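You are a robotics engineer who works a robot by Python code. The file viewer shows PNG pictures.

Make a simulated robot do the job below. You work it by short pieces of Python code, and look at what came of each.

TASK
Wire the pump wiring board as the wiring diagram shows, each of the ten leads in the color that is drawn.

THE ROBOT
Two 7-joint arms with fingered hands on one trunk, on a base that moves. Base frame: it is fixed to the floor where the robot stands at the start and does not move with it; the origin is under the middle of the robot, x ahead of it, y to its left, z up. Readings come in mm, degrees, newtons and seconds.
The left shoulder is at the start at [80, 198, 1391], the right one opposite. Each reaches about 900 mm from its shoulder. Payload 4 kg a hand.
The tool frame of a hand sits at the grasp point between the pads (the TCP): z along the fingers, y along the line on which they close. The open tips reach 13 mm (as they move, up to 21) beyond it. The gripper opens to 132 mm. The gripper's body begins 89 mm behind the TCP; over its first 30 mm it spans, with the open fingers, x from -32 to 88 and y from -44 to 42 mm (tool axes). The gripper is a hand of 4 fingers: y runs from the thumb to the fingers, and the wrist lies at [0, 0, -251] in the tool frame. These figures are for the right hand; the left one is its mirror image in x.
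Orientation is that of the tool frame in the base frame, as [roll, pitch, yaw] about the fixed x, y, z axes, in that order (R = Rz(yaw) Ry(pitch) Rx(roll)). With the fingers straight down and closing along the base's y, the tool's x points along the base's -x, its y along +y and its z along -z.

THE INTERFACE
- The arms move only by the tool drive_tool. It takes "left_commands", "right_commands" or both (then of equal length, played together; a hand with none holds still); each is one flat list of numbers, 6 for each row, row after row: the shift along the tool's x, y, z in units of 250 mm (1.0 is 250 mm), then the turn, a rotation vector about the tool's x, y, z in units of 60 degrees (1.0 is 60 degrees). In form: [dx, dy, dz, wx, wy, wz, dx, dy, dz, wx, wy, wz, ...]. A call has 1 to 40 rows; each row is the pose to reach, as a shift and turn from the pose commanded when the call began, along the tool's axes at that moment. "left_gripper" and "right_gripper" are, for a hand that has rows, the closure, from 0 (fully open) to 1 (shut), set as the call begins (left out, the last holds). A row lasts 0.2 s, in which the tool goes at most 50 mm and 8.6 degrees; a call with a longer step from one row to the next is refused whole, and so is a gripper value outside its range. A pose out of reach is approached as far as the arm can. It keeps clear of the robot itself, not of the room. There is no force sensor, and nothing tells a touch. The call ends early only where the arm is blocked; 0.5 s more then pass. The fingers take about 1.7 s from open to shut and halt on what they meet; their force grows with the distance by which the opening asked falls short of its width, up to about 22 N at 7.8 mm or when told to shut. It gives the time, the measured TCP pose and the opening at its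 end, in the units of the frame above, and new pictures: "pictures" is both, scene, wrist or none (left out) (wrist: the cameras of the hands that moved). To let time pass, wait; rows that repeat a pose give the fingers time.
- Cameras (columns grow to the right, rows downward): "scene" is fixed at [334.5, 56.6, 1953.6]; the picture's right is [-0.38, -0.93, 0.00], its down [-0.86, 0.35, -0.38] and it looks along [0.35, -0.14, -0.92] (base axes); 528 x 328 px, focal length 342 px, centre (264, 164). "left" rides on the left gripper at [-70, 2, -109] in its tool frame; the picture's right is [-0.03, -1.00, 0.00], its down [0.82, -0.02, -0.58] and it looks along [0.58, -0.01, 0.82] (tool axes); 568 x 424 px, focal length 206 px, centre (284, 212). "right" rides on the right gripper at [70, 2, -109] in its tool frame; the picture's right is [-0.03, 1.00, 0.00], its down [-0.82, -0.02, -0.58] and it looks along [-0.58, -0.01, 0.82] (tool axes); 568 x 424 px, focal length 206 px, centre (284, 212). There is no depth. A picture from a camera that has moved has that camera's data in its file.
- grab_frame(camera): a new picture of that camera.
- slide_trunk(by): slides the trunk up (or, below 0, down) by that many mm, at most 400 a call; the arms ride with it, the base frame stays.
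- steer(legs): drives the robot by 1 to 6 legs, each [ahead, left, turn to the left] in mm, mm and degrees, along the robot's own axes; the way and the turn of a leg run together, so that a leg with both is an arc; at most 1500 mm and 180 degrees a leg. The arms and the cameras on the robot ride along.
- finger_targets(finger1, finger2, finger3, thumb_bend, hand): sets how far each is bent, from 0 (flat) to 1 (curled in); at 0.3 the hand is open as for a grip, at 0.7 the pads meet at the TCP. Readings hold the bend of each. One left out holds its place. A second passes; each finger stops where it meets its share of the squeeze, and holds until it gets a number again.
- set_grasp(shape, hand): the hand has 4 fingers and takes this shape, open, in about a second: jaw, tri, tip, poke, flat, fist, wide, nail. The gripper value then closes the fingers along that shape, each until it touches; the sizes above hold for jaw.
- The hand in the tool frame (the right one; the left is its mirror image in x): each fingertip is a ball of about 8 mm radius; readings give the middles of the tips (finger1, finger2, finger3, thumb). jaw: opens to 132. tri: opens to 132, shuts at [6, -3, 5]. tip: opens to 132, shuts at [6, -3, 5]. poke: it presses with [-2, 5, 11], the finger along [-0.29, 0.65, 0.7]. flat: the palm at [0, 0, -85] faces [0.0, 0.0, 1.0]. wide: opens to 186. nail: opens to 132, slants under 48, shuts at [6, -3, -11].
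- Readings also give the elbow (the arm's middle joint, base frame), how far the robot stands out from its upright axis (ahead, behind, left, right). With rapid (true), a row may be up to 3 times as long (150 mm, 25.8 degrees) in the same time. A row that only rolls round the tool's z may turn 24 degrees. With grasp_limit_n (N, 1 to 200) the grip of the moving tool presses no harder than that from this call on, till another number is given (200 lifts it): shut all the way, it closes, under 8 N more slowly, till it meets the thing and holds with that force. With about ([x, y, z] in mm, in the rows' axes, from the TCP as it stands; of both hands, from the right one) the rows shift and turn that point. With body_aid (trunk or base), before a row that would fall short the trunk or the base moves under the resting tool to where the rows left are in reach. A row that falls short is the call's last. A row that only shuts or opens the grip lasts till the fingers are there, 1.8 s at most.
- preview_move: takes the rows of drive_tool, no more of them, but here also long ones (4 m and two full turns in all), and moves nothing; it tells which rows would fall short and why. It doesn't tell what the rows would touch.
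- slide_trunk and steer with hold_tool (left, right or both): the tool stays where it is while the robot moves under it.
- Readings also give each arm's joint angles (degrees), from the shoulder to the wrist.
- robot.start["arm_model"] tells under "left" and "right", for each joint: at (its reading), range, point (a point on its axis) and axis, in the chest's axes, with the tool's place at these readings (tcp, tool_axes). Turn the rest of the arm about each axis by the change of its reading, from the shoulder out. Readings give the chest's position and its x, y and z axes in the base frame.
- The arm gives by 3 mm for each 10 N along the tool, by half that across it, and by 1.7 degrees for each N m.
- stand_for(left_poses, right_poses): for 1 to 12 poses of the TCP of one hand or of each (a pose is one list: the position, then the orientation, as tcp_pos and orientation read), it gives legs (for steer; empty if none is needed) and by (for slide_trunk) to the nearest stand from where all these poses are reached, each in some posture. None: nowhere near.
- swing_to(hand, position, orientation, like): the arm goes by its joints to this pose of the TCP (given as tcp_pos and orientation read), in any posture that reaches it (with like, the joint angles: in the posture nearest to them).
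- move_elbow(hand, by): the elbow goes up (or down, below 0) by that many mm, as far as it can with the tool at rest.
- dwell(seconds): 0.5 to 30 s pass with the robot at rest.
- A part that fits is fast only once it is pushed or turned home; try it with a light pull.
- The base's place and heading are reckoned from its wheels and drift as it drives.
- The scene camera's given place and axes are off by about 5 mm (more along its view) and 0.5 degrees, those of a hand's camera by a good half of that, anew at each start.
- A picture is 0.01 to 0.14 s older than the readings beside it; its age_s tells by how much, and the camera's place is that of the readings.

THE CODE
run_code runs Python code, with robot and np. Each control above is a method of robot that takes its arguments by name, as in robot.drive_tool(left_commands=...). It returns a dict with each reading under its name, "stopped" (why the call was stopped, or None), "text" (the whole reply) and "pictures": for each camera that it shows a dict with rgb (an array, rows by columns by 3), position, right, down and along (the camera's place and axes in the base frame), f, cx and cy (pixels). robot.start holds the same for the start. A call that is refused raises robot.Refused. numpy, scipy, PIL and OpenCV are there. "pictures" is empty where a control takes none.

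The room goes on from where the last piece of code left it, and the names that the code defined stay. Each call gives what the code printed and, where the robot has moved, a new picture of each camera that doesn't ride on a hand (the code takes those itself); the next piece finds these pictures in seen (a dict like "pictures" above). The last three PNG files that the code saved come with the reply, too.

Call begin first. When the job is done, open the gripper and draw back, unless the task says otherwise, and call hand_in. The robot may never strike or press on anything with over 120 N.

Request:
begin()

```text
The code runs in /workdir/runs/start0.
time: 0.0
left_tcp_pos: [379.8, 81.9, 986.9]
left_orientation: [180.0, 0.0, 180.0]
left_finger_gap: 131.9
left_shape: jaw
left_bend: [0.3, 0.3, 0.3, 0.3]
left_fingertips: [[-18.5, 74.2, 5.0], [18.2, 74.1, 4.4], [17.4, -73.7, 4.9], [-18.1, -74.5, 4.7]]
left_joint angles: [-21.0, -34.1, 68.6, 82.1, 110.7, 158.5, -138.2]
left_elbow: [111.0, 185.9, 1137.1]
right_tcp_pos: [419.4, -188.3, 1052.8]
right_orientation: [-180.0, -0.1, -180.0]
right_finger_gap: 131.7
right_shape: jaw
right_bend: [0.3, 0.3, 0.3, 0.3]
right_fingertips: [[17.6, 74.0, 5.3], [-17.6, 73.9, 4.9], [-17.8, -74.7, 5.4], [18.2, -74.2, 4.8]]
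right_joint angles: [-1.7, -39.1, 93.3, 63.8, 105.8, 163.9, 17.5]
right_elbow: [133.0, -193.6, 1191.8]
trunk travel left (down, up): [-801.0, 39.0]
robot x, y, heading: [3.5, -2.0, -0.0]
stands out: [475.0, 275.0, 303.0, 275.0]
chest position: [2.4, -0.3, 1391.5]
chest axes: [[1.0, 0.0, -0.0013], [0.0, 1.0, 0.0002], [0.0013, -0.0002, 1.0]]
at 0 s; pictures: scene
```

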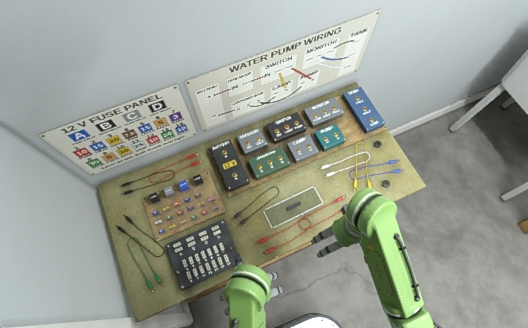

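```python
from PIL import Image
import json
s=robot.start
for k,v in s.items():
    if k not in('pictures','text'): print(k,v)
def save(p,name,sc=2):
    im=Image.fromarray(np.asarray(p['rgb']).astype(np.uint8)); im=im.resize((int(im.width*sc),int(im.height*sc)),Image.LANCZOS); im.save(name)
for c in ['scene','left','right']:
    r=robot.grab_frame(camera=c)
    p=r['pictures'][c]
    print({k:v for k,v in p.items() if k!='rgb'})
    save(p,c+'.png',3 if c=='scene' else 2)
```

```text
stopped None
time 0.0
left_tcp_pos [379.8, 81.9, 986.9]
left_orientation [180.0, 0.0, 180.0]
left_finger_gap 131.9
left_shape jaw
left_bend [0.3, 0.3, 0.3, 0.3]
left_fingertips [[-18.5, 74.2, 5.0], [18.2, 74.1, 4.4], [17.4, -73.7, 4.9], [-18.1, -74.5, 4.7]]
left_joint angles [-21.0, -34.1, 68.6, 82.1, 110.7, 158.5, -138.2]
left_elbow [111.0, 185.9, 1137.1]
right_tcp_pos [419.4, -188.3, 1052.8]
right_orientation [-180.0, -0.1, -180.0]
right_finger_gap 131.7
right_shape jaw
right_bend [0.3, 0.3, 0.3, 0.3]
right_fingertips [[17.6, 74.0, 5.3], [-17.6, 73.9, 4.9], [-17.8, -74.7, 5.4], [18.2, -74.2, 4.8]]
right_joint angles [-1.7, -39.1, 93.3, 63.8, 105.8, 163.9, 17.5]
right_elbow [133.0, -193.6, 1191.8]
trunk travel left (down, up) [-801.0, 39.0]
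robot x, y, heading [3.5, -2.0, -0.0]
stands out [475.0, 275.0, 303.0, 275.0]
chest position [2.4, -0.3, 1391.5]
chest axes [[1.0, 0.0, -0.0013], [0.0, 1.0, 0.0002], [0.0013, -0.0002, 1.0]]
arm_model {'left': {'at': [-21.04, -34.08, 68.58, 82.14, 110.75, 158.55, -138.2], 'range': [[-107.0, 107.0], [-66.0, 124.0], [-26.0, 95.0], [2.0, 147.0], [-164.0, 164.0], [-164.0, 164.0], [-172.0, 172.0]], 'point': [[78.1, 197.8, 100.2], [78.2, 197.8, 0.2], [-9.4, 231.6, -139.0], [107.2, 186.7, -256.9], [203.7, 149.6, -245.2], [376.7, 83.0, -151.9], [376.9, 83.0, -221.9]], 'axis': [[-0.0013, 0.0002, 1.0], [-0.359, -0.9333, -0.0003], [-0.359, -0.9333, -0.0003], [-0.359, -0.9333, -0.0003], [-0.8337, 0.3209, -0.4494], [-0.6466, 0.5773, 0.4987], [-0.0019, 0.0005, 1.0]], 'slides': [False, False, False, False, False, False, False], 'tcp': [377.2, 82.9, -403.3], 'tool_axes': [[-1.0, -0.0002, -0.0019], [-0.0002, 1.0, -0.0005], [0.0019, -0.0005, -1.0]]}, 'right': {'at': [-1.69, -39.07, 93.35, 63.79, 105.81, 163.87, 17.51], 'range': [[-107.0, 107.0], [-66.0, 124.0], [-26.0, 95.0], [2.0, 147.0], [-164.0, 164.0], [-164.0, 164.0], [-172.0, 172.0]], 'point': [[78.1, -197.2, 100.3], [78.2, -197.3, 0.3], [-27.4, -200.4, -130.2], [130.0, -195.8, -198.9], [233.0, -192.7, -184.6], [415.9, -187.3, -86.8], [416.0, -187.3, -156.8]], 'axis': [[0.0013, -0.0002, -1.0], [0.0295, -0.9996, 0.0002], [0.0295, -0.9996, 0.0002], [0.0295, -0.9996, 0.0002], [0.8815, 0.0262, 0.4715], [0.8266, 0.2603, -0.499], [0.0015, -0.0003, -1.0]], 'slides': [False, False, False, False, False, False, False], 'tcp': [416.3, -187.4, -338.1], 'tool_axes': [[-1.0, 0.0, -0.0015], [0.0, 1.0, -0.0003], [0.0015, -0.0003, -1.0]]}}
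{'position': array([ 334.5,   56.6, 1953.6]), 'right': array([-0.3758, -0.9267,  0.    ]), 'down': array([-0.8561,  0.3472, -0.3828]), 'along': array([ 0.3547, -0.1439, -0.9238]), 'f': 342.4, 'cx': 264.0, 'cy': 164.0, 'age_s': 0.098}
{'position': array([ 448. ,   83.1, 1095.7]), 'right': array([ 0.0259, -0.9997, -0.001 ]), 'down': array([-0.8167, -0.0218,  0.5767]), 'along': array([-0.5765, -0.0141, -0.8169]), 'f': 206.3, 'cx': 284.0, 'cy': 212.0, 'age_s': 0.086}
{'position': array([ 350. , -186.6, 1161.4]), 'right': array([ 2.580e-02,  9.997e-01, -3.000e-04]), 'down': array([ 0.8166, -0.0208,  0.5768]), 'along': array([ 0.5766, -0.0151, -0.8169]), 'f': 206.3, 'cx': 284.0, 'cy': 212.0, 'age_s': 0.104}
at 0 s; pictures: scene.png, left.png, right.png
```

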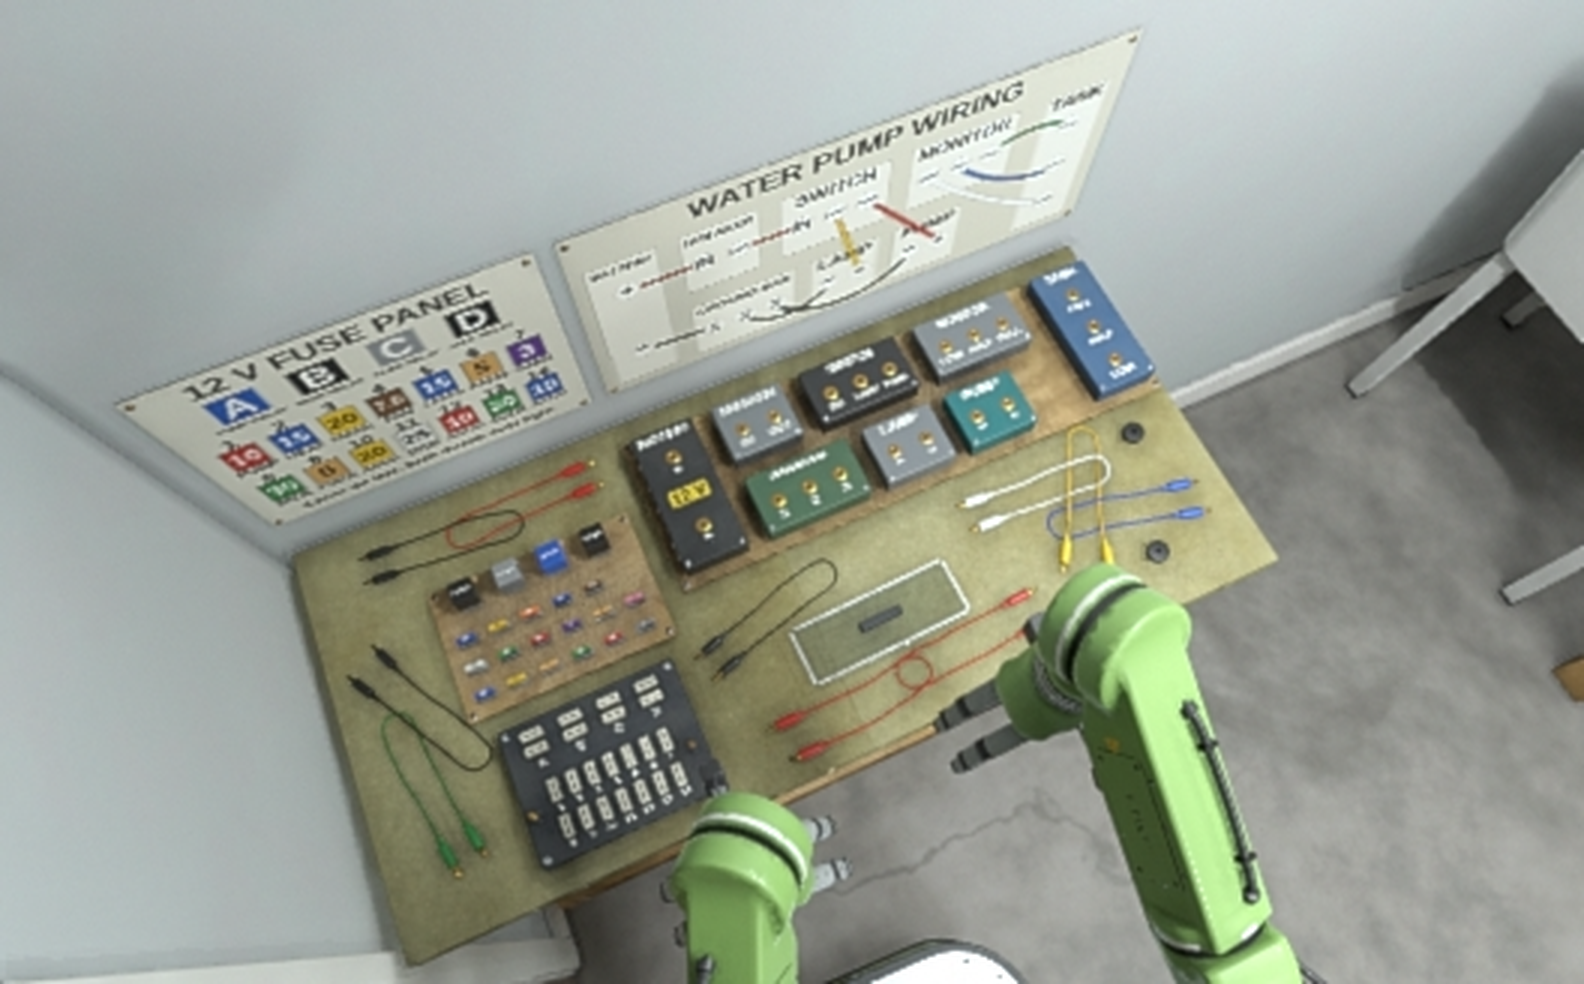

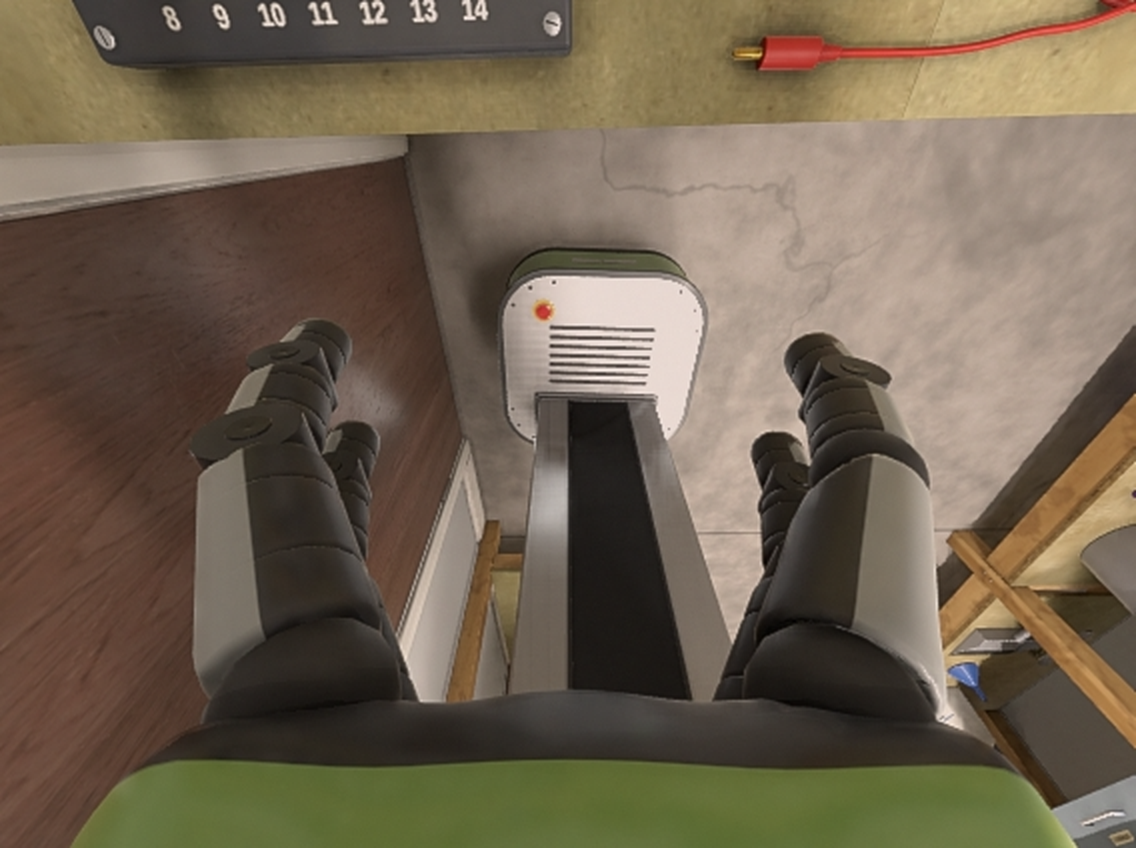

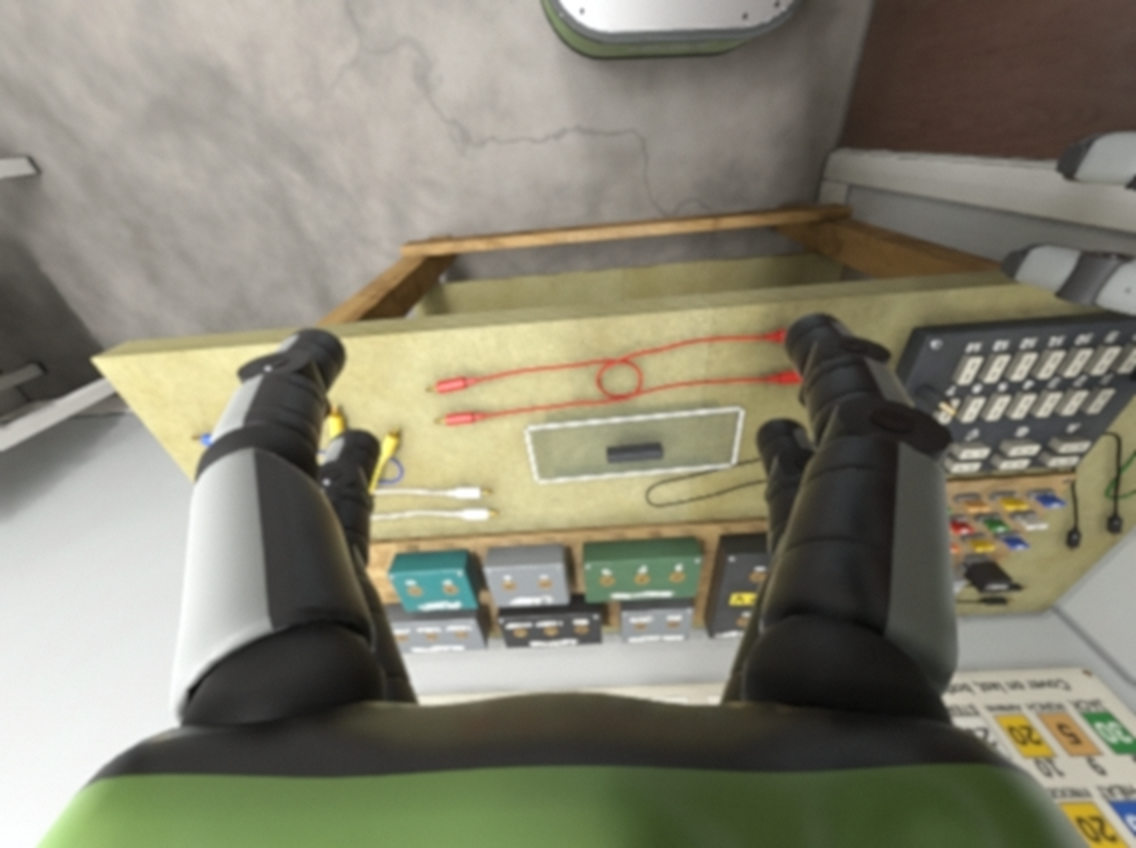

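```python
import time
from scipy.spatial.transform import Rotation as Rot
import cv2
np.set_printoptions(precision=2,suppress=True,linewidth=150)
def ray(p,u,v):
    d=np.array(p['along'])+np.array(p['right'])*(u-p['cx'])/p['f']+np.array(p['down'])*(v-p['cy'])/p['f']
    return np.array(p['position'],float),d/np.linalg.norm(d)
def onz(p,u,v,z):
    o,d=ray(p,u,v); return o+d*(z-o[2])/d[2]
def proj(p,X):
    X=np.array(X,float)-p['position']; z=X@p['along']
    return np.stack([p['cx']+p['f']*(X@p['right'])/z,p['cy']+p['f']*(X@p['down'])/z],-1)
def tri(obs):
    A=np.zeros((3,3));b=np.zeros(3)
    for p,u,v in obs:
        o,d=ray(p,u,v);M=np.eye(3)-np.outer(d,d);A+=M;b+=M@o
    X=np.linalg.solve(A,b)
    return X,[np.round(proj(p,X)-[u,v],1) for p,u,v in obs]
P0={c:robot.grab_frame(camera=c)['pictures'][c] for c in['scene','left','right']}
print(tri([(P0['scene'],793/3,759/3),(P0['left'],733/2,54/2)]))
print(tri([(P0['scene'],1278/3,559/3),(P0['right'],92/2,358/2)]))
print(tri([(P0['scene'],1035/3,592/3),(P0['right'],436/2,422/2)]))
print(tri([(P0['scene'],779/3,501/3),(P0['right'],679/2,577/2)]))
print(tri([(P0['scene'],547/3,860/3),(P0['left'],104/2,38/2)]))
r=robot.dwell(seconds=0.5); print(r.keys())
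import os; print(os.getcwd(), os.listdir('.'))
```

```text
(array([484.32,  -5.07, 797.15]), [array([-0.1, -0.2]), array([-0.2,  1. ])])
(array([ 483.33, -587.87,  852.89]), [array([-2.5, -1.7]), array([-6.9, -4.4])])
(array([ 536.55, -302.31,  891.08]), [array([-1.5,  0.5]), array([-3.2,  0.3])])
(array([730.02, -85.41, 905.38]), [array([-0.8,  1. ]), array([-1.8,  1.1])])
(array([473.  , 259.76, 883.96]), [array([0. , 0.1]), array([-0.3, -0.5])])
dict_keys(['stopped', 'text', 'time', 'left_tcp_pos', 'left_orientation', 'left_finger_gap', 'left_shape', 'left_bend', 'left_fingertips', 'left_joint angles', 'left_elbow', 'right_tcp_pos', 'right_orientation', 'right_finger_gap', 'right_shape', 'right_bend', 'right_fingertips', 'right_joint angles', 'right_elbow', 'trunk travel left (down, up)', 'robot x, y, heading', 'stands out', 'chest position', 'chest axes', 'pictures'])
/workdir/runs/start0 ['now.json', '.link', '.new', '.mark', 'scene.png', '.shown', 'printed.txt', 'left.png', 'pics', 'right.png']
at 1 s; pictures: scene
```

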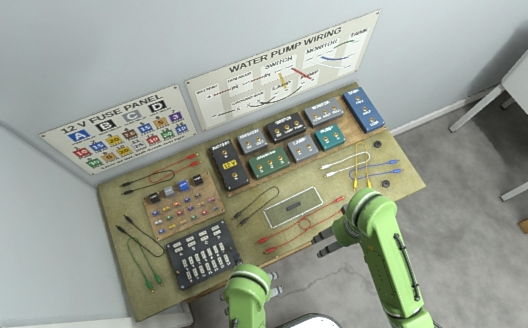

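```python
ST={'r':r}
def upd(r):
    ST['r']=r
    if r.get('stopped'): print('STOPPED:',r['stopped'])
    return r
def eul2R(e): return Rot.from_euler('xyz',e,degrees=True).as_matrix()
def R2eul(R): return Rot.from_matrix(R).as_euler('xyz',degrees=True)
def pose(h):
    r=ST['r']; return np.array(r[h+'_tcp_pos'],float),eul2R(r[h+'_orientation'])
def Rx(a): return Rot.from_euler('x',a,degrees=True).as_matrix()
def Ry(a): return Rot.from_euler('y',a,degrees=True).as_matrix()
def Rz(a): return Rot.from_euler('z',a,degrees=True).as_matrix()
def interp(p0,R0,p1,R1,step=35,astep=6.5):
    rv=Rot.from_matrix(R0.T@R1).as_rotvec()
    n=max(1,int(np.ceil(max(np.linalg.norm(p1-p0)/step,np.degrees(np.linalg.norm(rv))/astep))))
    return [(p0+(p1-p0)*i/n,R0@Rot.from_rotvec(rv*i/n).as_matrix()) for i in range(1,n+1)]
def rows_from(p0,R0,poses):
    out=[]
    for p,R in poses:
        out+=list(R0.T@(p-p0)/250)+list(np.degrees(Rot.from_matrix(R0.T@R).as_rotvec())/60)
    return [float(x) for x in out]
def path(h,wps,step=35,astep=6.5):
    p,R=pose(h); L=[]
    for p1,R1 in wps:
        p1=np.array(p1,float); L+=interp(p,R,p1,R1,step,astep); p,R=p1,R1
    return L
def prev(h,wps):
    p0,R0=pose(h)
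    L=path(h,wps,100,25)
    r=robot.preview_move(**{h+'_commands':rows_from(p0,R0,L)})
    return r['text']
def show(h=None):
    r=ST['r']
    for hh in ([h] if h else ['left','right']):
        print(hh,r[hh+'_tcp_pos'],r[hh+'_orientation'],'gap',r[hh+'_finger_gap'],'J',r[hh+'_joint angles'],'elb',r[hh+'_elbow'])
def go(h,wps,step=35,astep=6.5,**kw):
    L=path(h,wps,step,astep)
    while L:
        p0,R0=pose(h)
        r=upd(robot.drive_tool(**{h+'_commands':rows_from(p0,R0,L[:40])},**kw))
        if r['stopped']: print(r['text'][:600]); return r
        L=L[40:]
    p,R=pose(h); e=np.linalg.norm(p-np.array(wps[-1][0])); ea=np.degrees(Rot.from_matrix(R.T@wps[-1][1]).magnitude())
    if e>3 or ea>1.5: print('pose err',e,ea); print(r['text'][:500])
    return r
PICS=[]
def snap(c,name=None,sc=2):
    p=robot.grab_frame(camera=c)['pictures'][c]; PICS.append(p)
    if name: save(p,name,sc)
    return p
def crop(p,u0,v0,u1,v1,name,sc=6):
    im=Image.fromarray(np.asarray(p['rgb']).astype(np.uint8)).crop((u0,v0,u1,v1)); im=im.resize((int(im.width*sc),int(im.height*sc)),Image.BICUBIC); im.save(name)
print(prev('left',[([450,100,1150],Ry(150)),([680,50,1230],Ry(100))]))
```

```text
every row is in reach
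left fingertips at the last pose, as now bent (base frame): [[686.0, 125.0, 1248.0], [680.0, 125.0, 1212.0], [680.0, -23.0, 1212.0], [686.0, -23.0, 1248.0]]
at 1 s; pictures: scene
```

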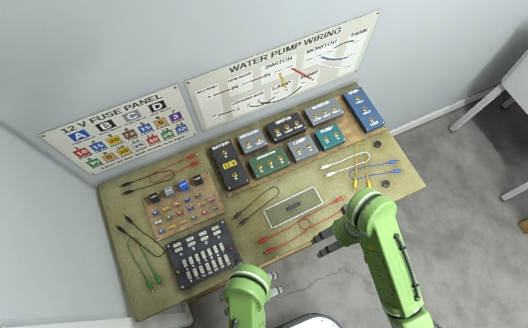

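```python
print(prev('right',[([380,-450,1100],Ry(180))]))
go('right',[([380,-450,1100],Ry(180))])
go('left',[([450,100,1150],Ry(150)),([700,-50,1150],Rz(-15)@Ry(100))])
show()
p=snap('left','left.png')
```

```text
right hand would fall short: row 1, 2, 3 (row 1: joint 3, 6 at its end (1 is at the shoulder); short by 56.0 mm and 0.0 degrees; no clear posture reaches the last pose from here; it does with the base 0.0 mm ahead and 100.0 to the left; it does with the tool turned by [-15.0, 0.0, 0.0] degrees about the base axes; with body_aid the robot looks for a place from which the rows are in reach)
right fingertips at the last pose, as now bent (base frame): [[360.0, -375.0, 1094.0], [396.0, -375.0, 1094.0], [396.0, -523.0, 1094.0], [360.0, -523.0, 1094.0]]
pose err 235.80561910183565 0.36055500081777725
time: 1.8
left_tcp_pos: [379.6, 81.5, 986.9]
left_orientation: [180.0, -0.1, 180.0]
left_finger_gap: 131.9
left_shape: jaw
left_bend: [0.3, 0.3, 0.3, 0.3]
left_fingertips: [[-18.5, 74.2, 5.0], [18.2, 74.1, 4.4], [17.4, -73.7, 4.9], [-18.1, -74.5, 4.7]]
left_joint angles: [-21.1, -34.1, 68.6, 82.0, 110.7, 158.6, -138.2]
left_elbow: [108.7, 186.8, 1133.4]
right_tcp_pos: [414.8, -220.7, 1057.4]
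right_orientation: [-179.8, 0.3, 180.0]
right_finger_gap: 131.7
right_shape: jaw
right_bend: [0.3, 0.3, 0
pose err 3.087069808086605 0.21108684675706907
time: 5.9
left_tcp_pos: [701.6, -47.6, 1151.1]
left_orientation: [-179.5, 80.0, 165.3]
left_finger_gap: 131.9
left_shape: jaw
left_bend: [0.3, 0.3, 0.3, 0.3]
left_fingertips: [[-18.5, 74.2, 5.0], [18.2, 74.1, 4.4], [17.4, -73.7, 4.9], [-18.1, -74.5, 4.7]]
left_joint angles: [-25.2, 3.7, 27.0, 83.7, 152.3, 41.4, -84.9]
left_elbow: [194.3, 143.6, 1101.4]
right_tcp_pos: [415.8, -220.8, 1057.1]
right_orientation: [-179.9, 0.3, 180.0]
right_finger_gap: 131.7
right_shape: jaw
right_bend: [0.3, 0.3, 0.
left [701.6, -47.6, 1151.1] [-179.5, 80.0, 165.3] gap 131.9 J [-25.2, 3.7, 27.0, 83.7, 152.3, 41.4, -84.9] elb [194.3, 143.6, 1101.4]
right [415.8, -220.8, 1057.1] [-179.9, 0.3, 180.0] gap 131.7 J [3.8, -41.0, 94.1, 65.0, 107.1, 162.3, 13.4] elb [127.7, -199.9, 1199.0]
at 6 s; pictures: scene, left.png
```

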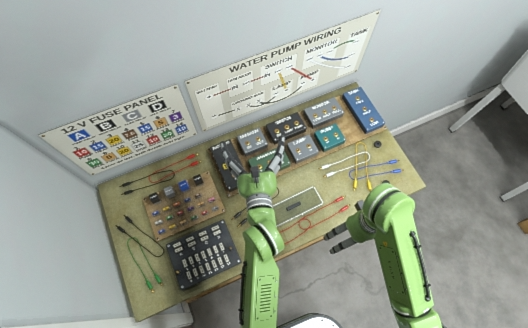

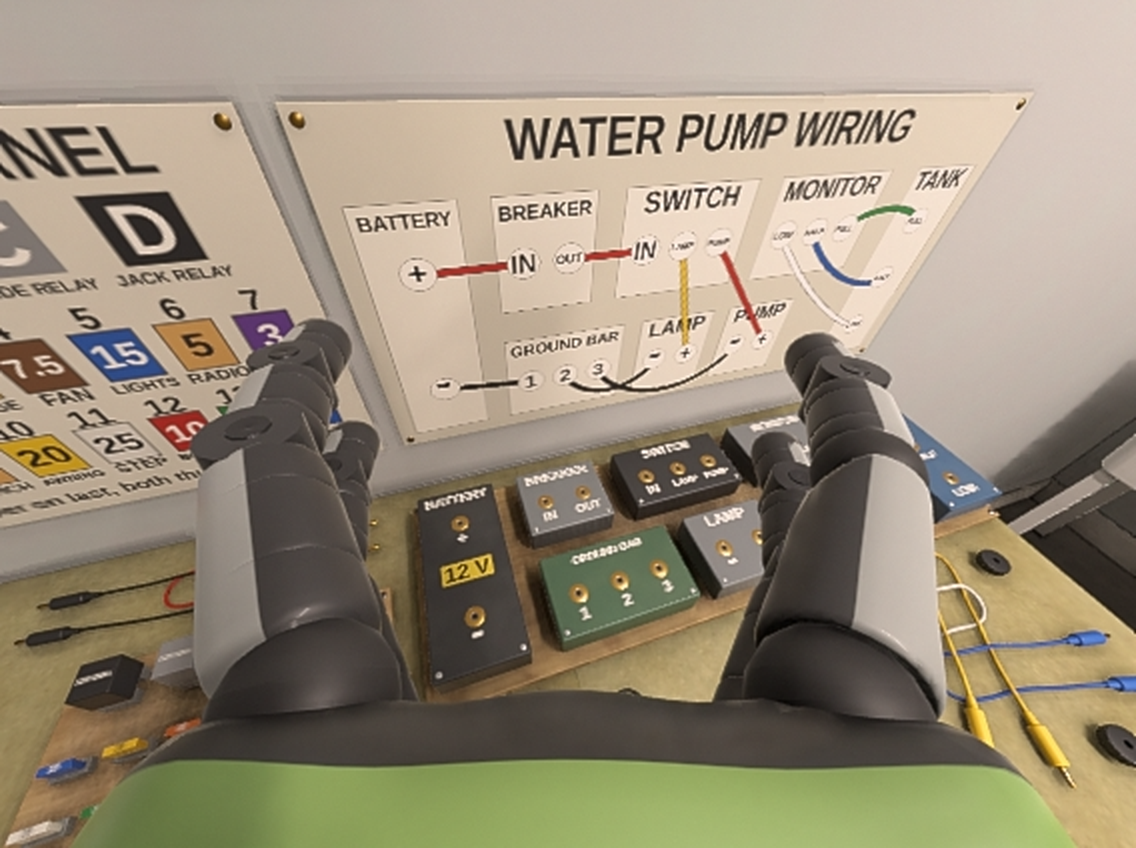

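```python
print(tri([(P0['scene'],1133/3,38/3),(p,1021/2,102/2)]))
print(tri([(P0['scene'],563/3,247/3),(p,296/2,120/2)]))
print(tri([(P0['scene'],615/3,387/3),(p,410/2,439/2)]))
for a,b in [((674,457),(460,523)),((705,526),(476,617)),((779,501),(578,593)),((810,488),(620,580)),((841,475),(659,568)),((743,431),(546,502)),((1115,361),(949,478)),((1065,571),(1073,785))]:
    print(tri([(P0['scene'],a[0]/3,a[1]/3),(p,b[0]/2,b[1]/2)]))
print(prev('left',[([800,-190,1080],Rz(-20)@Ry(95))]))
```

```text
(array([ 961.36, -556.56, 1185.58]), [array([-2. , -1.6]), array([4.3, 1.8])])
(array([ 920.13,   44.02, 1191.61]), [array([-1.8,  1.4]), array([ 5.4, -1.9])])
(array([903.82,  40.3 , 951.6 ]), [array([-1.3,  1.8]), array([ 3. , -2.7])])
(array([801.9 ,   5.35, 949.75]), [array([-0.5,  1.2]), array([ 1.6, -2.3])])
(array([708.04,   0.58, 983.41]), [array([-0.2, -0.7]), array([0.2, 2.1])])
(array([1024.58, -192.77,  150.94]), [array([-0.6, -0.8]), array([0.6, 1. ])])
(array([ 806.08, -157.82,  727.92]), [array([-0.5, -1. ]), array([0.6, 1.7])])
(array([ 784.02, -189.18,  790.23]), [array([-0.5, -1. ]), array([0.7, 1.9])])
(array([816.52, -72.7 , 927.36]), [array([-2.1,  0.9]), array([ 4.1, -1.1])])
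(array([ 775.21, -546.31,  855.06]), [array([-0.7, -1.5]), array([1.7, 2.5])])
(array([ 545.33, -347.34,  897.05]), [array([ 0.1, -0.5]), array([0.2, 1.6])])
every row is in reach
left fingertips at the last pose, as now bent (base frame): [[829.0, -123.0, 1098.0], [826.0, -122.0, 1062.0], [776.0, -261.0, 1062.0], [779.0, -262.0, 1098.0]]
at 6 s; pictures: scene
```

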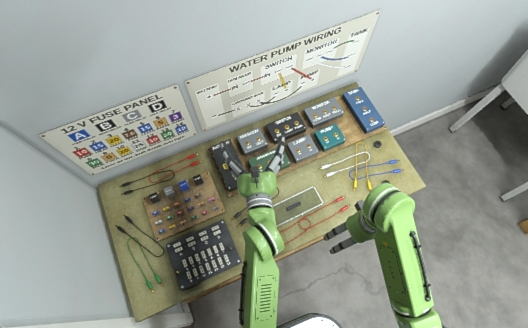

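```python
pA=p
go('left',[([780,-160,1070],Rz(-15)@Ry(92))])
pB=snap('left'); crop(pB,100,0,500,300,'a.png',3.5)
print(prev('left',[([780,-340,1150],Rz(-30)@Ry(92))]))
show()
```

```text
pose err 5.000999900019976 0.3892317086590415
time: 7.4
left_tcp_pos: [778.4, -163.4, 1066.7]
left_orientation: [173.5, 87.9, 158.8]
left_finger_gap: 131.9
left_shape: jaw
left_bend: [0.3, 0.3, 0.3, 0.3]
left_fingertips: [[-18.5, 74.2, 5.0], [18.2, 74.1, 4.4], [17.4, -73.7, 4.9], [-18.1, -74.5, 4.7]]
left_joint angles: [-33.1, 45.9, -11.9, 47.2, 64.6, 22.5, 15.5]
left_elbow: [286.6, 65.8, 1162.5]
right_tcp_pos: [415.4, -222.7, 1057.3]
right_orientation: [-179.9, 0.3, 180.0]
right_finger_gap: 131.7
right_shape: jaw
right_bend: [0.3, 0.3, 0.3
left hand would fall short: row 2 (row 2: the arm is stretched; short by 83.0 mm and 7.0 degrees; the last pose is in reach with the trunk moved by -100.0 mm; with body_aid the robot looks for a place from which the rows are in reach)
left fingertips at the last pose, as now bent (base frame): [[821.0, -276.0, 1172.0], [820.0, -275.0, 1136.0], [746.0, -403.0, 1136.0], [747.0, -404.0, 1172.0]]
left [778.4, -163.4, 1066.7] [173.5, 87.9, 158.8] gap 131.9 J [-33.1, 45.9, -11.9, 47.2, 64.6, 22.5, 15.5] elb [286.6, 65.8, 1162.5]
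right [415.4, -222.7, 1057.3] [-179.9, 0.3, 180.0] gap 131.7 J [3.8, -41.3, 94.2, 65.2, 107.1, 162.3, 13.4] elb [125.2, -200.6, 1199.9]
at 7 s; pictures: scene, a.png
```

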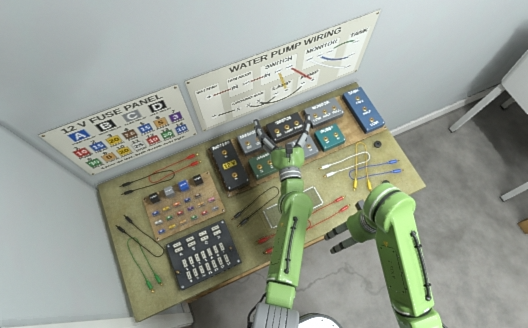

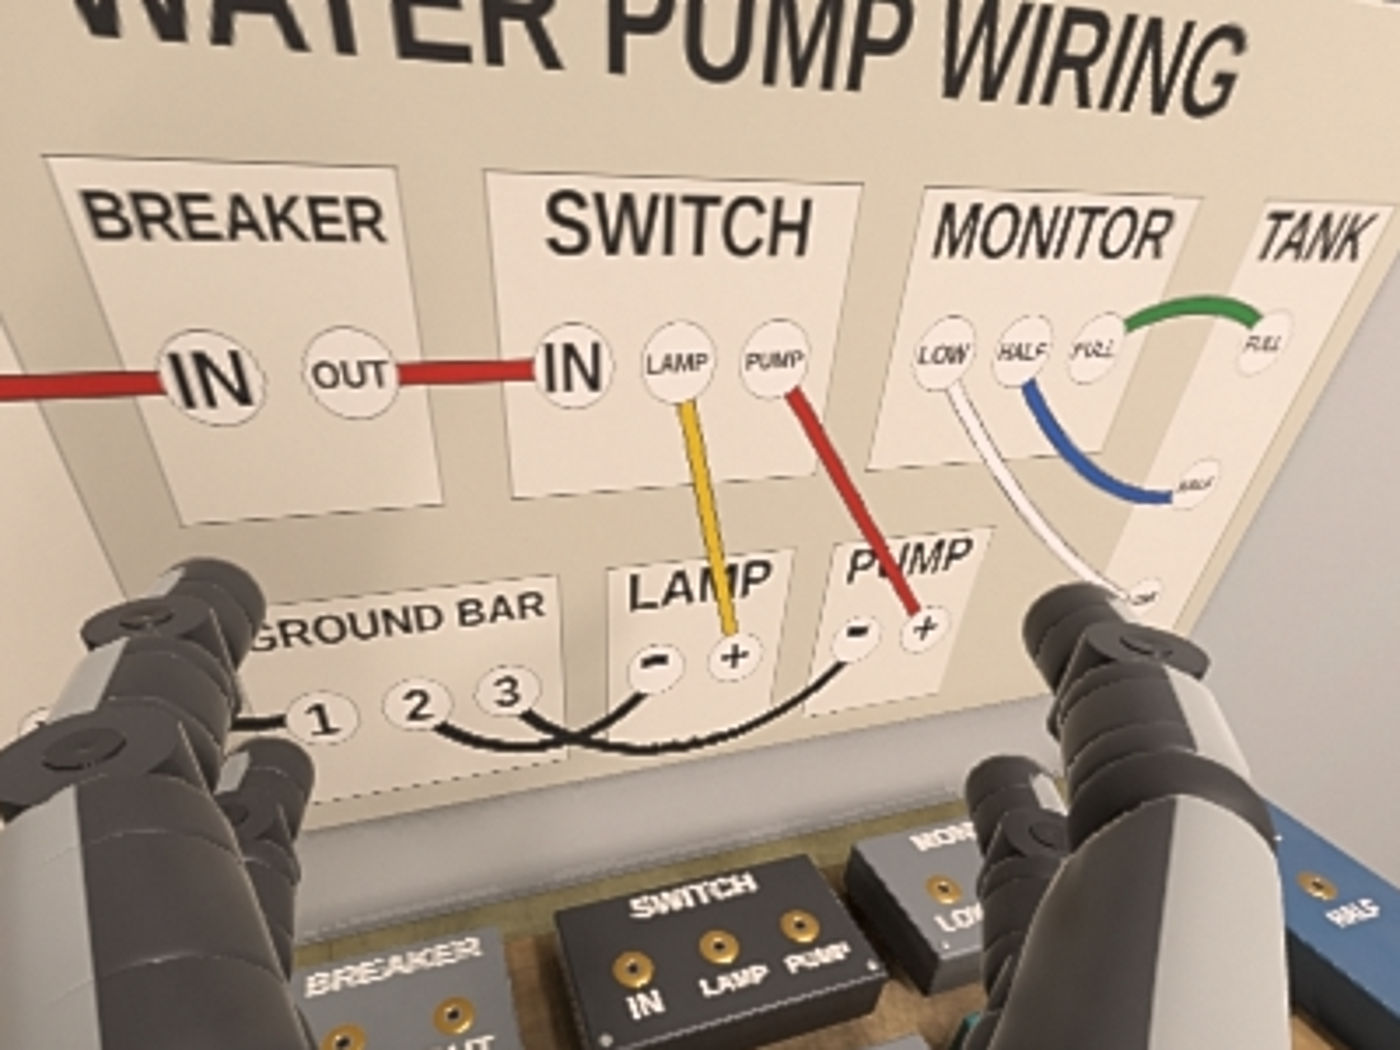

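```python
from scipy.optimize import least_squares
AM=robot.start['arm_model']
def rodr(a,t):
    K=np.array([[0,-a[2],a[1]],[a[2],0,-a[0]],[-a[1],a[0],0]]); return np.eye(3)+np.sin(t)*K+(1-np.cos(t))*K@K
MOD={}
for h in AM:
    m=AM[h]; ax=np.array(m['axis'],float); ax/=np.linalg.norm(ax,axis=1)[:,None]
    Rt=Rot.from_matrix(np.array(m['tool_axes']).T).as_matrix()
    MOD[h]=dict(at=np.array(m['at']),rng=np.array(m['range']),pt=np.array(m['point']),ax=ax,tcp=np.array(m['tcp']),R=Rt)
def chest():
    r=ST['r']; return np.array(r['chest position']),np.array(r['chest axes']).T
def fk(h,q,ch=None,full=False):
    m=MOD[h]; c,C=ch if ch is not None else chest()
    R=C.copy(); t=c.astype(float).copy(); pts=[];axs=[]
    for i in range(7):
        pts.append(R@m['pt'][i]+t); axs.append(R@m['ax'][i])
        Ri=rodr(m['ax'][i],np.radians(q[i]-m['at'][i])); t=t+R@(m['pt'][i]-Ri@m['pt'][i]); R=R@Ri
    if full: return R@m['tcp']+t,R@m['R'],np.array(pts),np.array(axs)
    return R@m['tcp']+t,R@m['R']
def ik(h,p,R,q0,ch=None,marg=3,it=60,center=0.0):
    m=MOD[h]; q=np.array(q0,float); lo=m['rng'][:,0]+marg; hi=m['rng'][:,1]-marg; q=np.clip(q,lo,hi)
    for k in range(it):
        pp,RR,pts,axs=fk(h,q,ch,True)
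        e=np.r_[p-pp,200*Rot.from_matrix(R@RR.T).as_rotvec()]
        if np.linalg.norm(e)<0.3: break
        J=np.vstack([np.cross(axs,pp-pts).T,200*axs.T])
        act=np.ones(7,bool)
        for _ in range(3):
            Ja=J*act; dq=Ja.T@np.linalg.solve(Ja@Ja.T+100*np.eye(6),e); dq=np.degrees(dq)
            bad=((q<=lo+1e-6)&(dq<0))|((q>=hi-1e-6)&(dq>0))
            if not bad.any(): break
            act&=~bad
        s=max(1,np.abs(dq).max()/20); q=np.clip(q+dq/s,lo,hi)
    return q,np.linalg.norm(e)
def iks(h,p,R,ch=None,n=16,marg=5,seed=0):
    rs=np.random.RandomState(seed); m=MOD[h]; out=[]
    for i in range(n):
        q0=np.array([0,0,40,70,rs.uniform(-150,150),rs.uniform(20,150)*(-1)**i,rs.uniform(-150,150)],float)
        q,e=ik(h,np.array(p,float),R,q0,ch,marg)
        if e<1 and not any(np.abs(q[4:]-o[4:]).max()<40 for o in out): out.append(q)
    return out
for h in ['left','right']:
    pp,RR=fk(h,ST['r'][h+'_joint angles']); p1,R1=pose(h); print(pp-p1,np.degrees(Rot.from_matrix(RR@R1.T).as_rotvec()))
t=time.time(); print(iks('left',[650,0,1000],Ry(180))); print(time.time()-t)
print(ST['r']['text'])
```

```text
[-0.94 -0.44  2.2 ] [ 0.06 -0.09 -0.13]
[-1.41  0.51  0.6 ] [-0.02 -0.03  0.01]
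[array([ -18.99,   46.75,   28.16,   17.99,   37.36, -113.45,  146.31]), array([ -18.99,   60.63,  -13.39,   54.21,  135.24,  126.56, -115.82])]
0.2838273048400879
time: 7.4
left_tcp_pos: [778.4, -163.4, 1066.7]
left_orientation: [173.5, 87.9, 158.8]
left_finger_gap: 131.9
left_shape: jaw
left_bend: [0.3, 0.3, 0.3, 0.3]
left_fingertips: [[-18.5, 74.2, 5.0], [18.2, 74.1, 4.4], [17.4, -73.7, 4.9], [-18.1, -74.5, 4.7]]
left_joint angles: [-33.1, 45.9, -11.9, 47.2, 64.6, 22.5, 15.5]
left_elbow: [286.6, 65.8, 1162.5]
right_tcp_pos: [415.4, -222.7, 1057.3]
right_orientation: [-179.9, 0.3, 180.0]
right_finger_gap: 131.7
right_shape: jaw
right_bend: [0.3, 0.3, 0.3, 0.3]
right_fingertips: [[17.6, 74.0, 5.3], [-17.6, 73.9, 4.9], [-17.8, -74.7, 5.4], [18.2, -74.2, 4.8]]
right_joint angles: [3.8, -41.3, 94.2, 65.2, 107.1, 162.3, 13.4]
right_elbow: [125.2, -200.6, 1199.9]
left joints allow a turn about the tool's z of: [190.0, -150.0]
trunk travel left (down, up): [-806.0, 34.0]
robot x, y, heading: [3.5, -2.0, -0.0]
stands out: [812.0, 275.0, 289.0, 305.0]
chest position: [4.2, -2.6, 1396.9]
chest axes: [[1.0, 0.0, -0.0028], [0.0, 1.0, 0.0016], [0.0028, -0.0016, 1.0]]
at 7 s; pictures: none, as the robot has not moved
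```

```python
go('left',[([650,0,1120],Rz(-10)@Ry(115))])
show('left')
def grip(h,g,lim=None,n=1):
    kw={h+'_commands':[0.]*6*n,h+'_gripper':float(g)}
    if lim: kw['grasp_limit_n']=lim
    return upd(robot.drive_tool(**kw))
def tips(h):
    r=ST['r']; print(r[h+'_shape'],r[h+'_finger_gap'],r[h+'_bend'],r[h+'_fingertips'])
def sheet(ims,name,cols=2,sc=1):
    ims=[np.asarray(i).astype(np.uint8) for i in ims]
    H=max(i.shape[0] for i in ims);W=max(i.shape[1] for i in ims);rows=(len(ims)+cols-1)//cols
    S=np.zeros((H*rows,W*cols,3),np.uint8)
    for k,i in enumerate(ims): S[k//cols*H:k//cols*H+i.shape[0],k%cols*W:k%cols*W+i.shape[1]]=i
    im=Image.fromarray(S); im.resize((int(im.width*sc),int(im.height*sc)),Image.BICUBIC).save(name)
ims=[]
for sh in ['tip','nail','tri']:
    upd(robot.set_grasp(shape=sh,hand='left')); tips('left')
    for g in [0.5,0.75,0.9]:
        grip('left',g); tips('left'); ims.append(snap('left')['rgb'])
sheet(ims,'a.png',3)
```

```text
pose err 5.4680892457969374 0.8916866315864123
time: 9.4
left_tcp_pos: [652.6, 3.3, 1123.5]
left_orientation: [-179.0, 65.5, 170.3]
left_finger_gap: 131.9
left_shape: jaw
left_bend: [0.3, 0.3, 0.3, 0.3]
left_fingertips: [[-18.5, 74.2, 5.0], [18.2, 74.1, 4.4], [17.4, -73.7, 4.9], [-18.1, -74.5, 4.7]]
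left_joint angles: [-23.7, 2.4, 18.3, 101.0, 147.4, 67.5, -94.9]
left_elbow: [174.5, 156.3, 1099.5]
right_tcp_pos: [414.0, -220.6, 1057.0]
right_orientation: [-179.9, 0.3, 180.0]
right_finger_gap: 131.7
right_shape: jaw
right_bend: [0.3, 0.3, 0.3
left [652.6, 3.3, 1123.5] [-179.0, 65.5, 170.3] gap 131.9 J [-23.7, 2.4, 18.3, 101.0, 147.4, 67.5, -94.9] elb [174.5, 156.3, 1099.5]
tip 131.9 [0.3, 0.3, 0.3, 0.3] [[-18.5, 74.2, 5.0], [18.2, 74.1, 4.4], [17.4, -73.7, 4.9], [-18.1, -74.5, 4.7]]
tip 65.7 [0.5, 0.5, 0.5, 0.51] [[-18.4, 40.7, 5.3], [18.3, 41.1, 6.0], [17.5, -41.3, 5.3], [-18.4, -40.8, 5.6]]
tip 32.5 [0.61, 0.61, 0.61, 0.6] [[-18.2, 22.6, 5.4], [18.4, 22.7, 5.2], [17.7, -22.1, 4.8], [-17.9, -24.0, 5.9]]
tip 12.5 [0.68, 0.68, 0.68, 0.66] [[-17.7, 11.5, 4.0], [18.3, 12.7, 3.8], [17.2, -11.7, 4.4], [-18.0, -13.4, 4.4]]
nail 123.3 [0.31, 0.31, 0.31, 0.33] [[-18.0, 72.1, 6.2], [17.6, 72.1, 5.5], [17.9, -71.9, 5.8], [-17.9, -72.5, 6.0]]
nail 67.4 [0.53, 0.53, 0.53, 0.46] [[-17.7, 38.0, 1.3], [17.8, 38.0, 0.7], [18.3, -38.6, 1.2], [-17.4, -40.5, 2.6]]
nail 34.0 [0.66, 0.66, 0.66, 0.48] [[-17.8, 23.4, -11.4], [18.0, 22.7, -10.9], [17.7, -23.0, -11.4], [-18.6, -29.0, -8.8]]
nail 11.0 [0.74, 0.74, 0.74, 0.57] [[-19.0, 11.0, -12.5], [17.5, 11.2, -11.7], [17.5, -10.9, -12.0], [-17.6, -12.7, -12.3]]
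tri 123.2 [0.31, 0.31, 0.31, 0.34] [[-17.8, 72.4, 5.9], [17.4, 72.1, 5.5], [17.8, -71.8, 7.0], [-17.2, -71.1, 6.2]]
tri 65.4 [0.5, 0.5, 0.5, 0.5] [[-18.0, 40.4, 5.5], [17.5, 41.5, 4.9], [18.7, -41.2, 5.1], [-17.9, -40.8, 4.5]]
tri 32.8 [0.61, 0.61, 0.61, 0.6] [[-17.8, 23.3, 5.5], [18.2, 22.7, 4.2], [18.5, -23.1, 4.9], [-17.8, -22.8, 5.1]]
tri 12.1 [0.67, 0.67, 0.67, 0.66] [[-18.3, 13.7, 4.7], [17.6, 13.9, 4.5], [17.9, -14.3, 5.0], [-18.3, -13.9, 5.2]]
at 27 s; pictures: scene, a.png
```

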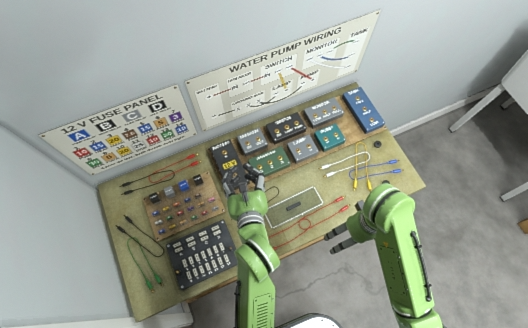

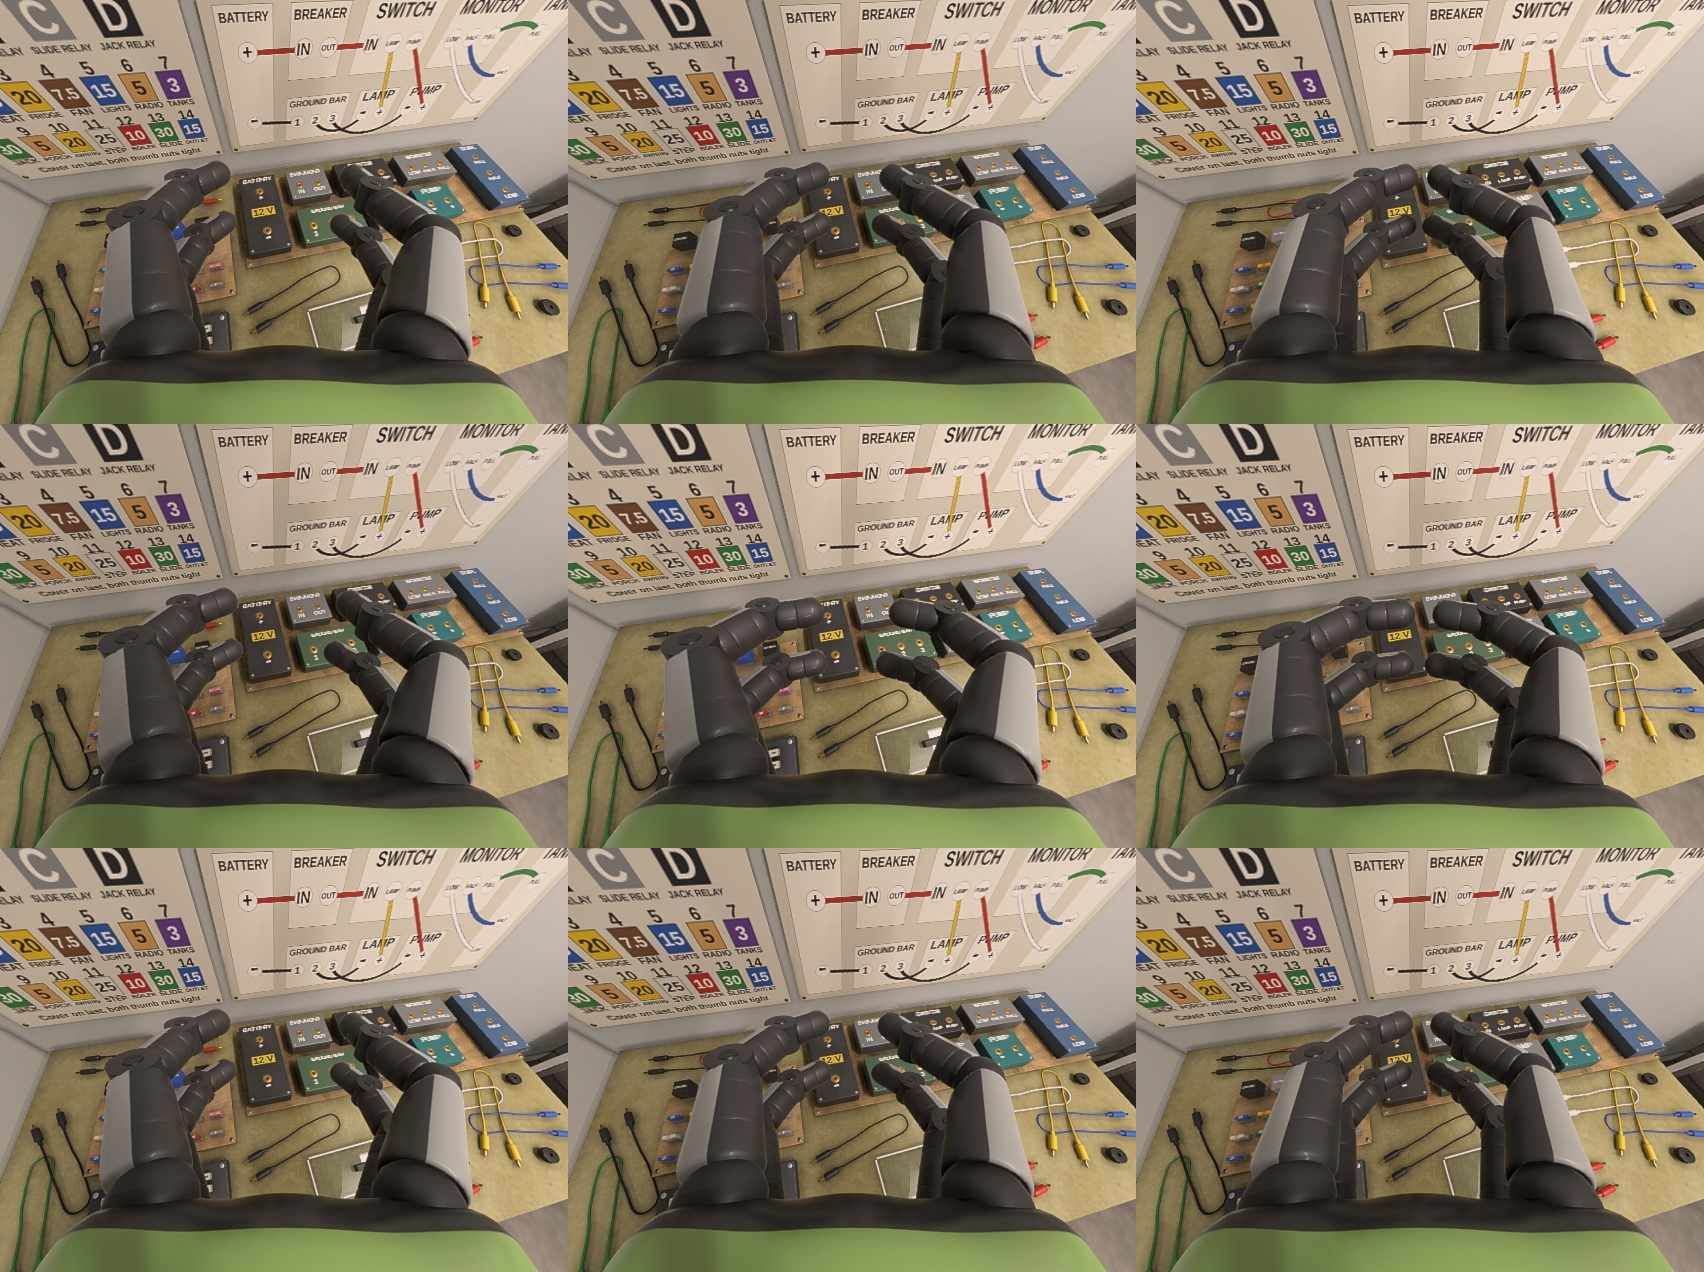

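```python
ims=[]
upd(robot.set_grasp(shape='jaw',hand='left'))
for f in [(0,0.65,0.65,0),(0.15,0.65,0.65,0.15),(1,0.65,0.65,0),(1,0.65,0.65,1),(0.65,0,0,0.65),(0.65,0.3,0.85,0.65)]:
    upd(robot.finger_targets(finger1=f[0],finger2=f[1],finger3=f[2],thumb_bend=f[3],hand='left')); upd(robot.dwell(seconds=1)); tips('left'); ims.append(snap('left')['rgb'])
for sh in ['poke','fist','flat']:
    upd(robot.set_grasp(shape=sh,hand='left')); upd(robot.dwell(seconds=1)); tips('left'); ims.append(snap('left')['rgb'])
sheet(ims,'a.png',3)
show('left')
```

```text
fingers 186.5 [0.0, 0.65, 0.65, 0.31] [[-17.8, 104.5, -12.9], [18.6, 16.3, 6.2], [17.2, -15.8, 5.6], [-17.6, -96.6, -9.6]]
fingers 168.1 [0.15, 0.65, 0.65, 0.26] [[-16.8, 90.3, -3.4], [18.6, 16.3, 6.2], [17.2, -15.8, 5.6], [-18.1, -93.4, -4.8]]
fingers 97.2 [0.7, 0.65, 0.65, 0.18] [[-18.4, 5.2, 7.6], [18.6, 16.3, 6.2], [17.2, -15.8, 5.6], [-18.0, -105.3, -13.4]]
fingers 0.7 [0.78, 0.65, 0.65, 0.7] [[-18.4, -3.0, -8.5], [18.6, 16.3, 6.2], [17.2, -15.8, 5.6], [-18.1, -10.0, 5.8]]
fingers 17.4 [0.65, 0.09, 0.1, 0.65] [[-18.5, 16.2, 6.5], [17.8, 95.4, -7.7], [17.9, -95.3, -7.5], [-18.6, -16.9, 5.5]]
fingers 18.0 [0.65, 0.3, 0.68, 0.65] [[-18.5, 16.2, 6.5], [18.4, 74.0, 4.5], [18.2, -8.9, 7.5], [-16.7, -16.5, 5.7]]
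poke 0.0 [0.81, 0.81, 0.81, 0.31] [[-17.6, 10.9, -33.1], [18.4, 10.9, -33.0], [18.4, -10.7, -32.4], [0.4, 0.4, 5.8]]
fist 0.0 [0.86, 0.91, 1.0, 0.84] [[-17.8, -24.3, -11.0], [18.1, -7.7, -34.5], [18.1, 15.2, -91.4], [-8.9, 9.9, -7.9]]
flat 0.0 [0.63, 0.64, 0.64, 0.3] [[-18.4, 11.0, 13.7], [18.0, 8.7, 14.2], [17.2, -8.4, 14.4], [-6.9, 22.9, 0.5]]
left [653.2, 3.0, 1124.1] [-179.4, 65.4, 170.5] gap 0.0 J [-23.8, 2.5, 18.4, 101.1, 146.9, 68.0, -94.9] elb [174.5, 156.3, 1099.5]
at 48 s; pictures: scene, a.png
```

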